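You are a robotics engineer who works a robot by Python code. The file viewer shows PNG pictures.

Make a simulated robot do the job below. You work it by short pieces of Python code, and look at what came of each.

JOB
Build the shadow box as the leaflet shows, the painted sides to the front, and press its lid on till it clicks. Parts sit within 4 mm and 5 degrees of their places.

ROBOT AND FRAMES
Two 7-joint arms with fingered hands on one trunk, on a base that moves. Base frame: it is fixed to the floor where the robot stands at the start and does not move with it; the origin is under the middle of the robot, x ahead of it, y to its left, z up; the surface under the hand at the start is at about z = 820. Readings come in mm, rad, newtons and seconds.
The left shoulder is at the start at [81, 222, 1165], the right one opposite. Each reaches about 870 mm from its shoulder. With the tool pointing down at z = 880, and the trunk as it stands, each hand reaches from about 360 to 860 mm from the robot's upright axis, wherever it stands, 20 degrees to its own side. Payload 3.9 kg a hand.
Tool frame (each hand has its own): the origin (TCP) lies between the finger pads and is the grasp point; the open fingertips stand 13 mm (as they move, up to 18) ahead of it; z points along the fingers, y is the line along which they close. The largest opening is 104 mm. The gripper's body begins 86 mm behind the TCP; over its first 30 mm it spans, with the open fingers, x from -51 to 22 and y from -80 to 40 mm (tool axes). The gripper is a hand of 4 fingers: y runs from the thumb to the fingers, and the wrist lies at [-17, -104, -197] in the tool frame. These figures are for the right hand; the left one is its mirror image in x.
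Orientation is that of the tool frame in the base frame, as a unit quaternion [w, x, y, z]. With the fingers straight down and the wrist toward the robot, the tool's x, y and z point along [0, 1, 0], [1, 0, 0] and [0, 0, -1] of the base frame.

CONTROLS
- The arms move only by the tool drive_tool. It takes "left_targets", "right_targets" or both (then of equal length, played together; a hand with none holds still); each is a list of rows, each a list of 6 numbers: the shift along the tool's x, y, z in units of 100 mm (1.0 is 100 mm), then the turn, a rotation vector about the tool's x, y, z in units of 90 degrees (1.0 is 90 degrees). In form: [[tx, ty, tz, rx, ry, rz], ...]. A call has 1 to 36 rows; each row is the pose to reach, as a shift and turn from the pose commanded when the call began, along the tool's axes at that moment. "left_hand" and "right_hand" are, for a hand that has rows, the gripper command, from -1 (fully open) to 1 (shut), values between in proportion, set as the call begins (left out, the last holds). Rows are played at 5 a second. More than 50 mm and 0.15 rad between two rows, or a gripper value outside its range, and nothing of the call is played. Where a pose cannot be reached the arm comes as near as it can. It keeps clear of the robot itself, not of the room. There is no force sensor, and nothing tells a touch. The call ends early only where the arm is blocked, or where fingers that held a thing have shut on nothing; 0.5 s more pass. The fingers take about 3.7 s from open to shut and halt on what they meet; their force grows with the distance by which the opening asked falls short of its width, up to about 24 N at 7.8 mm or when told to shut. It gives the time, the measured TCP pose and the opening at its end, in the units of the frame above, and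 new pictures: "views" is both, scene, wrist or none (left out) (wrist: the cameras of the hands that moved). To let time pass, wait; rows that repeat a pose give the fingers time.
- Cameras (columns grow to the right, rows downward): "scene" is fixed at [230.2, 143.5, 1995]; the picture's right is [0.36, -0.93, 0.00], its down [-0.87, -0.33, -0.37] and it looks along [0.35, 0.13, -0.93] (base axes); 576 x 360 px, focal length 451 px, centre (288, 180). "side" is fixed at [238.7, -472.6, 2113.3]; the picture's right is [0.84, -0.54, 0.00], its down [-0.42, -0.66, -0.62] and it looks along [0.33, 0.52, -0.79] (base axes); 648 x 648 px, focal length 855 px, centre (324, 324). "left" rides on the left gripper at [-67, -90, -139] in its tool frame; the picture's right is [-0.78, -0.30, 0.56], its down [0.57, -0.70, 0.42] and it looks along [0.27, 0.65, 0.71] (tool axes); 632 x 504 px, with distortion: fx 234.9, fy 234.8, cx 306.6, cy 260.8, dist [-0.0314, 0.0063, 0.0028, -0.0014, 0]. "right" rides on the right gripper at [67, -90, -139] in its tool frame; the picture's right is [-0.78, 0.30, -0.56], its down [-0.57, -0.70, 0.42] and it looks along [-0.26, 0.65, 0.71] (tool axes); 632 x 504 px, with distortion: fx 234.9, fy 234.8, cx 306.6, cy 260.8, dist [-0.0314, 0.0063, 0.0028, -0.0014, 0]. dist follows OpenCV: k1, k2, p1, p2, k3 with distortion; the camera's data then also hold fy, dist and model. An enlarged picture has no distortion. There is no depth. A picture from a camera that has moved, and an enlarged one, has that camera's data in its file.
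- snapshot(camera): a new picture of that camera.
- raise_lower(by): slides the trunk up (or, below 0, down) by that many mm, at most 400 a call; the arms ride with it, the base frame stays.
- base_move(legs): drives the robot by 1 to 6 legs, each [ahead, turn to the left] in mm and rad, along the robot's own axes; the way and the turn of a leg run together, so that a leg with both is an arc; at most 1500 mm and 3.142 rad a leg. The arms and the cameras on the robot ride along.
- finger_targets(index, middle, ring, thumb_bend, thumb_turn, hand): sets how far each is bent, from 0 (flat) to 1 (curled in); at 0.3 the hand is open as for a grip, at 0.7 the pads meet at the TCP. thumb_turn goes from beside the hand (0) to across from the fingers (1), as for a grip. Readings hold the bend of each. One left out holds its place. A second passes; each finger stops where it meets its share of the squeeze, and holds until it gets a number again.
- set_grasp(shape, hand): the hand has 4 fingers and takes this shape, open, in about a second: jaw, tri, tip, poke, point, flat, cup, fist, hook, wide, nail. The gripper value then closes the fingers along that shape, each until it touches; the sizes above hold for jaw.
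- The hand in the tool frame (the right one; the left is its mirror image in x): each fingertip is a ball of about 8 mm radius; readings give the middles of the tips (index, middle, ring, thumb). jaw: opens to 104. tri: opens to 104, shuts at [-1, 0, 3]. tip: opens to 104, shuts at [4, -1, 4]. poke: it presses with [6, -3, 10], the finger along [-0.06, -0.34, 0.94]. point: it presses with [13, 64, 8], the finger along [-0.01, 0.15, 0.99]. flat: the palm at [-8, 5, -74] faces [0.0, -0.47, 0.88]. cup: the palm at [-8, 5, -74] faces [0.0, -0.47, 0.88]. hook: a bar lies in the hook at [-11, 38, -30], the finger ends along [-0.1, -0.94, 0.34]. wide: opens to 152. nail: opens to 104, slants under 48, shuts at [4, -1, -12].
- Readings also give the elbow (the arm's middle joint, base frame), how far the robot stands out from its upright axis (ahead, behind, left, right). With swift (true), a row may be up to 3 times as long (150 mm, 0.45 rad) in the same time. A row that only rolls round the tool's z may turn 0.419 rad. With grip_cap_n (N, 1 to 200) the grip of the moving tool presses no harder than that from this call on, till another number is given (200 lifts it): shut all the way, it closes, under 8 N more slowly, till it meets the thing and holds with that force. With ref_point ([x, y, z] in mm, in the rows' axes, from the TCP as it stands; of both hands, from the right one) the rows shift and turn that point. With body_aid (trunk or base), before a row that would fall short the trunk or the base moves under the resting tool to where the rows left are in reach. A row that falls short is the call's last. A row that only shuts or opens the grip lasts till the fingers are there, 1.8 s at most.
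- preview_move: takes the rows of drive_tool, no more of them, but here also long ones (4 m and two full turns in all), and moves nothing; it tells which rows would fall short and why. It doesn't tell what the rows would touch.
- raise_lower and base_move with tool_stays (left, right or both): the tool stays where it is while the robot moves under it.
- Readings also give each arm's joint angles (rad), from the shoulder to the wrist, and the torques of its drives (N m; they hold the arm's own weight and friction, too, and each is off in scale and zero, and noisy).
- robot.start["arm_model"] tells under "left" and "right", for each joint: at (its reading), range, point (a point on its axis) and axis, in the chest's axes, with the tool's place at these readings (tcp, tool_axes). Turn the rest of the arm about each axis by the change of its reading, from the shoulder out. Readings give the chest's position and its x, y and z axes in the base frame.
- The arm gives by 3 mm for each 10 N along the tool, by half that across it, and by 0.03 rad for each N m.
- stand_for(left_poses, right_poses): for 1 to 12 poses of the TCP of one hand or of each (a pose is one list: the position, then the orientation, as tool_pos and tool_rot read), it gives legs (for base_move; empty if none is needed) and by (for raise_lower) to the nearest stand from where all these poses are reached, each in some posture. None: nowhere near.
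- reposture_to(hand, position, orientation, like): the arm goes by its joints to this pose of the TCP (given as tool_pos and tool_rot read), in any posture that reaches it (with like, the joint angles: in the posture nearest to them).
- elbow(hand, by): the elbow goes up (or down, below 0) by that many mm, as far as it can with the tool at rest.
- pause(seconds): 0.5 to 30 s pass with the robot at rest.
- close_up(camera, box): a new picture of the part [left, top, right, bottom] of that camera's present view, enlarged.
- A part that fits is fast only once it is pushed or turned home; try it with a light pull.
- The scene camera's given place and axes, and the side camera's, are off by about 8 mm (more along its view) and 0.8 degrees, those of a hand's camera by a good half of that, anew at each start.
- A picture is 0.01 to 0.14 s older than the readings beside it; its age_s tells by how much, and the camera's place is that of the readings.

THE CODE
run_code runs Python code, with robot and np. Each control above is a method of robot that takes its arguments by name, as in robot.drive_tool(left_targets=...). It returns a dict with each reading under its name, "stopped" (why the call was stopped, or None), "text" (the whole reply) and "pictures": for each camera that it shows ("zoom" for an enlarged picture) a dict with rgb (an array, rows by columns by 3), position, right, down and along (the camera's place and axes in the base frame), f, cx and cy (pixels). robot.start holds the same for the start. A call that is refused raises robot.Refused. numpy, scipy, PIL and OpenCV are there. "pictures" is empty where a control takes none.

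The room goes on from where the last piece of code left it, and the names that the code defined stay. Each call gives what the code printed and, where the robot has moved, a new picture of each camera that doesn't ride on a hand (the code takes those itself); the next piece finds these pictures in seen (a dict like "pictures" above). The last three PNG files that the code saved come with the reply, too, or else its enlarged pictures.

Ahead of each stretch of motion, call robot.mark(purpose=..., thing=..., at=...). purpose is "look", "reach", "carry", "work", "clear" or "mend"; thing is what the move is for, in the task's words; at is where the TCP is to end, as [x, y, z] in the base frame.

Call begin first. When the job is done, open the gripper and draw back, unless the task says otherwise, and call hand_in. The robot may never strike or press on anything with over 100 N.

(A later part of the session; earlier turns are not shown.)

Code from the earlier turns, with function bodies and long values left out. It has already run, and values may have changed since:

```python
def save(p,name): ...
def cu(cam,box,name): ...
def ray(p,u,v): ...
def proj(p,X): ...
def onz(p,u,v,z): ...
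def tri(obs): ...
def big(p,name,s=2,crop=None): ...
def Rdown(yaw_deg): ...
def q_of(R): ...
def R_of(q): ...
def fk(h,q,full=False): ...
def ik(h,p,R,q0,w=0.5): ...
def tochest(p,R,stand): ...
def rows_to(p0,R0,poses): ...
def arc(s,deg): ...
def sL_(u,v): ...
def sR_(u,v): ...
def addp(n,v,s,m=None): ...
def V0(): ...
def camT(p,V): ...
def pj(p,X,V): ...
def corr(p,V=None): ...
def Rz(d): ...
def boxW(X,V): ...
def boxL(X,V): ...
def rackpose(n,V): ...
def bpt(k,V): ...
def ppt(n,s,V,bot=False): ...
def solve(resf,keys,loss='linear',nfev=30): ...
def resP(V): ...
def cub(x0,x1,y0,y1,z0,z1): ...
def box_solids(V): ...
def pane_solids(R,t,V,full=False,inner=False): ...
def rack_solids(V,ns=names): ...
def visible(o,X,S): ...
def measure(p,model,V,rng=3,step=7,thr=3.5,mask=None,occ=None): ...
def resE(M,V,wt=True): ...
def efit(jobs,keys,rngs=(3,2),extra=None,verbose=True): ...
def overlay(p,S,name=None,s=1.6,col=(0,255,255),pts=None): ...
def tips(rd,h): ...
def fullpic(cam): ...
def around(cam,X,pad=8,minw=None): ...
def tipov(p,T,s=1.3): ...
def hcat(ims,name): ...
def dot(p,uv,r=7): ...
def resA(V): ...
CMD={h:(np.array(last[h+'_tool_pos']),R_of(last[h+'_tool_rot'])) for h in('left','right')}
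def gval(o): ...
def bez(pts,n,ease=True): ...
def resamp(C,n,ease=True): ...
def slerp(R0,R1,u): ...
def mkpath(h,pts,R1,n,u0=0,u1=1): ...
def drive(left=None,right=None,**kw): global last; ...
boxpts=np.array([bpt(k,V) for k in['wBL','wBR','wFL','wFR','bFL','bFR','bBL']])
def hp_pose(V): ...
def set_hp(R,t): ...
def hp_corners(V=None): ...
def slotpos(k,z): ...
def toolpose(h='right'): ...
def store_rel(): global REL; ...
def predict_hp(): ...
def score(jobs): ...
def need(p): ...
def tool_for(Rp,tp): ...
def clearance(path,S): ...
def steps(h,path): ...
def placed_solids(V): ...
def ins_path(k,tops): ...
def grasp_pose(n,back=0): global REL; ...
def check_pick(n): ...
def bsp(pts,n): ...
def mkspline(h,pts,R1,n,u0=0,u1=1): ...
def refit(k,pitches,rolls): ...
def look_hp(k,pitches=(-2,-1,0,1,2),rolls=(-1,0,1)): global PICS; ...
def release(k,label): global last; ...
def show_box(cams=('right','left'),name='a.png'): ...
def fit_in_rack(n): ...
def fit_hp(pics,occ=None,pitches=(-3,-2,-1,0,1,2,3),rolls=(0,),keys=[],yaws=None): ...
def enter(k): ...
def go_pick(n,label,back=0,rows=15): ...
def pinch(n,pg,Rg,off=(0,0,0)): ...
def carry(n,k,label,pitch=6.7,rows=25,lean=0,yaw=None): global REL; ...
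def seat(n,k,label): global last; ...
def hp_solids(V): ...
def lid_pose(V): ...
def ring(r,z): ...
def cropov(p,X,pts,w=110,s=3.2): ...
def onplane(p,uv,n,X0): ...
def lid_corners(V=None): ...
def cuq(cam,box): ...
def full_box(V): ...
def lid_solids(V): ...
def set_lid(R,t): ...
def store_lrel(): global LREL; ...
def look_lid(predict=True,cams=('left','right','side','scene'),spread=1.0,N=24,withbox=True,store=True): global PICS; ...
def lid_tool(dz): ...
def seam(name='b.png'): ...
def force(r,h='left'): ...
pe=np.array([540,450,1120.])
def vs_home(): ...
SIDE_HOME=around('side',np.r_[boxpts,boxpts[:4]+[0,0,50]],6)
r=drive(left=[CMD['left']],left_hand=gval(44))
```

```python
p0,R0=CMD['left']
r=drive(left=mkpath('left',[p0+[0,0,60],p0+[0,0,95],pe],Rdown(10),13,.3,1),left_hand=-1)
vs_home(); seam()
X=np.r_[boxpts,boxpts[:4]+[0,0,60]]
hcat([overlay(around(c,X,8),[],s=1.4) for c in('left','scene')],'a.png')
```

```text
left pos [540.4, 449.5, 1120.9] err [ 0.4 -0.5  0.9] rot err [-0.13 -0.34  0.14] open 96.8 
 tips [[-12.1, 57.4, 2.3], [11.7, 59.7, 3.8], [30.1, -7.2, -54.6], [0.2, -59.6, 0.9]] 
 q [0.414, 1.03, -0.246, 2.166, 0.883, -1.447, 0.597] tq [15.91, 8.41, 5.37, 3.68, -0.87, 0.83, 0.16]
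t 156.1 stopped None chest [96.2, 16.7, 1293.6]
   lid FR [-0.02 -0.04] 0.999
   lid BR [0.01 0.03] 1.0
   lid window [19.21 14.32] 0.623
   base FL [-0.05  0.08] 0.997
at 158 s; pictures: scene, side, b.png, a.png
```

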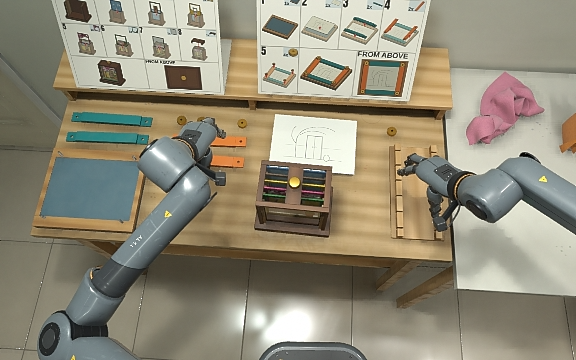

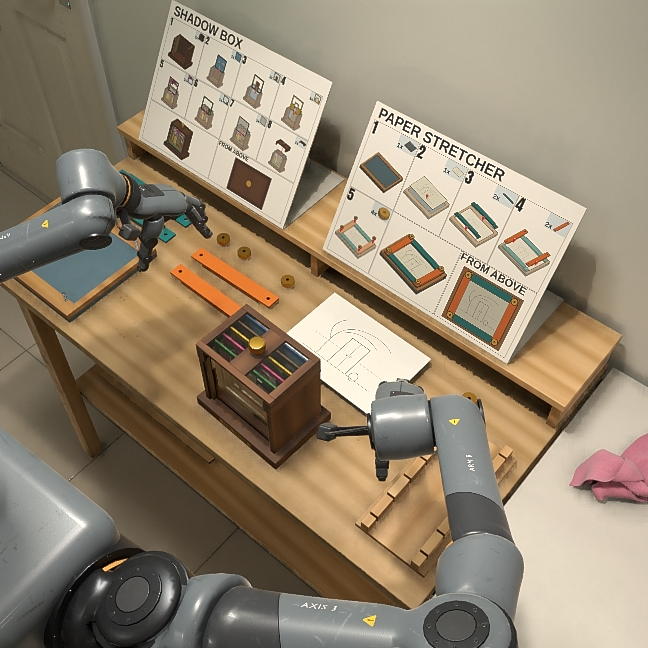

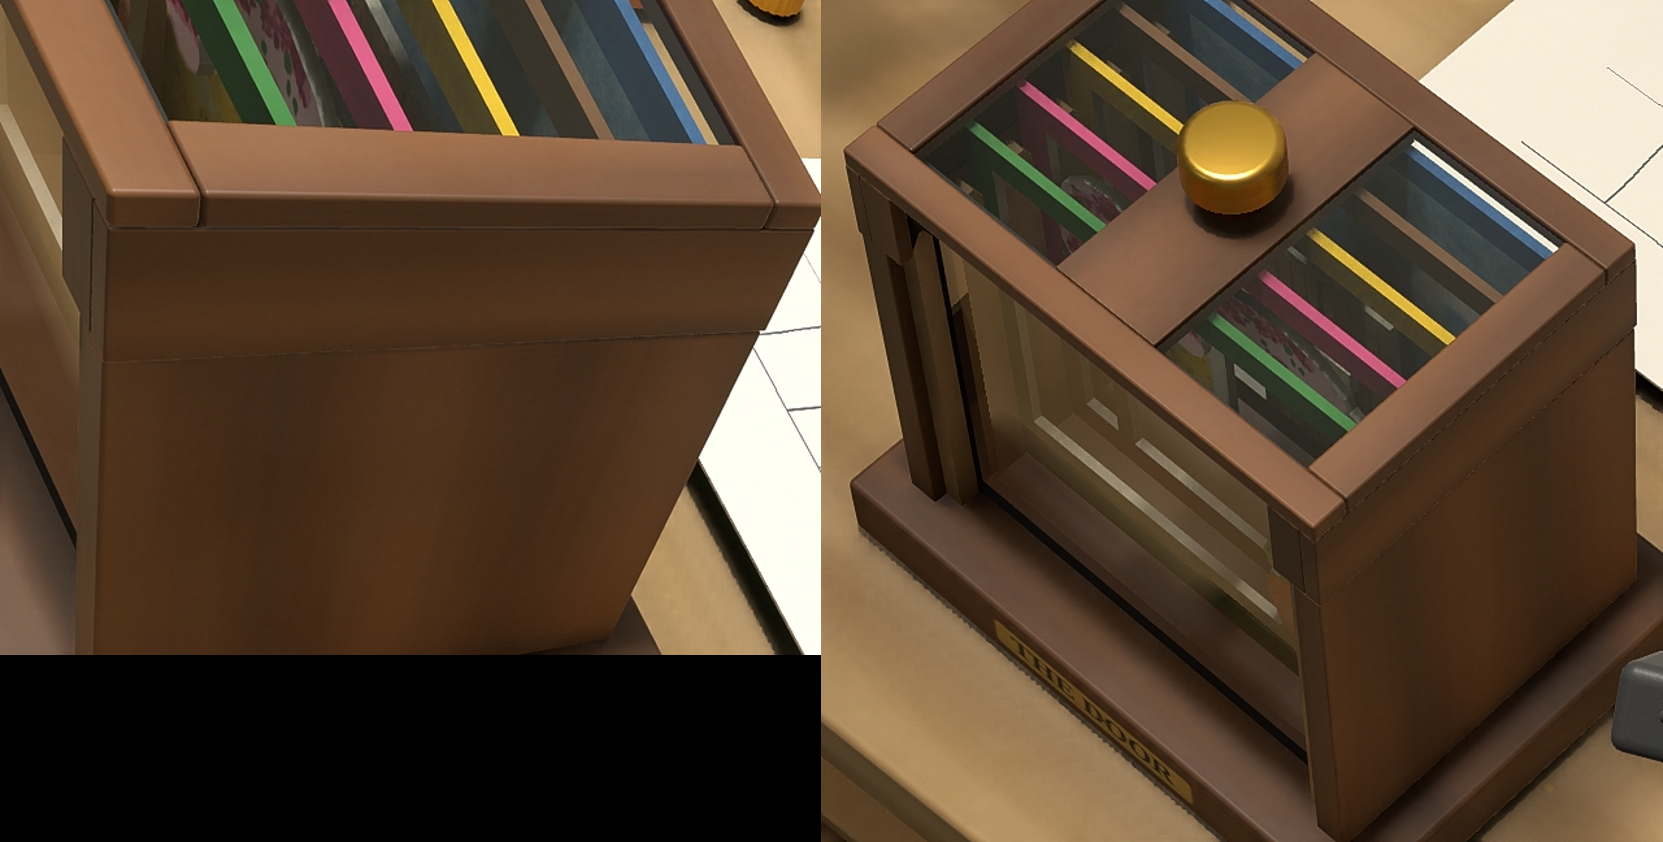

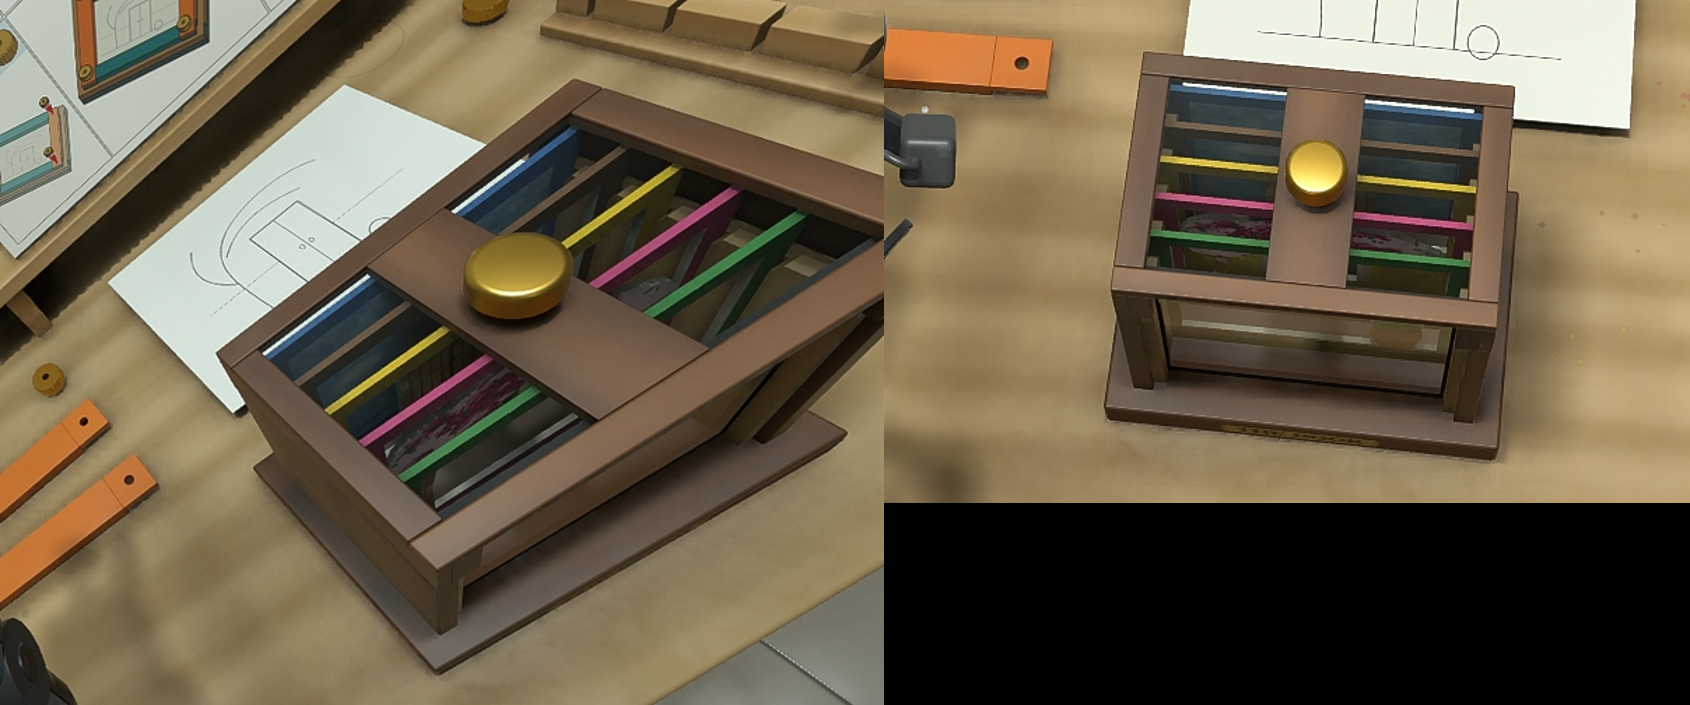

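Request:
hand_in()

```text
Handed in.
```

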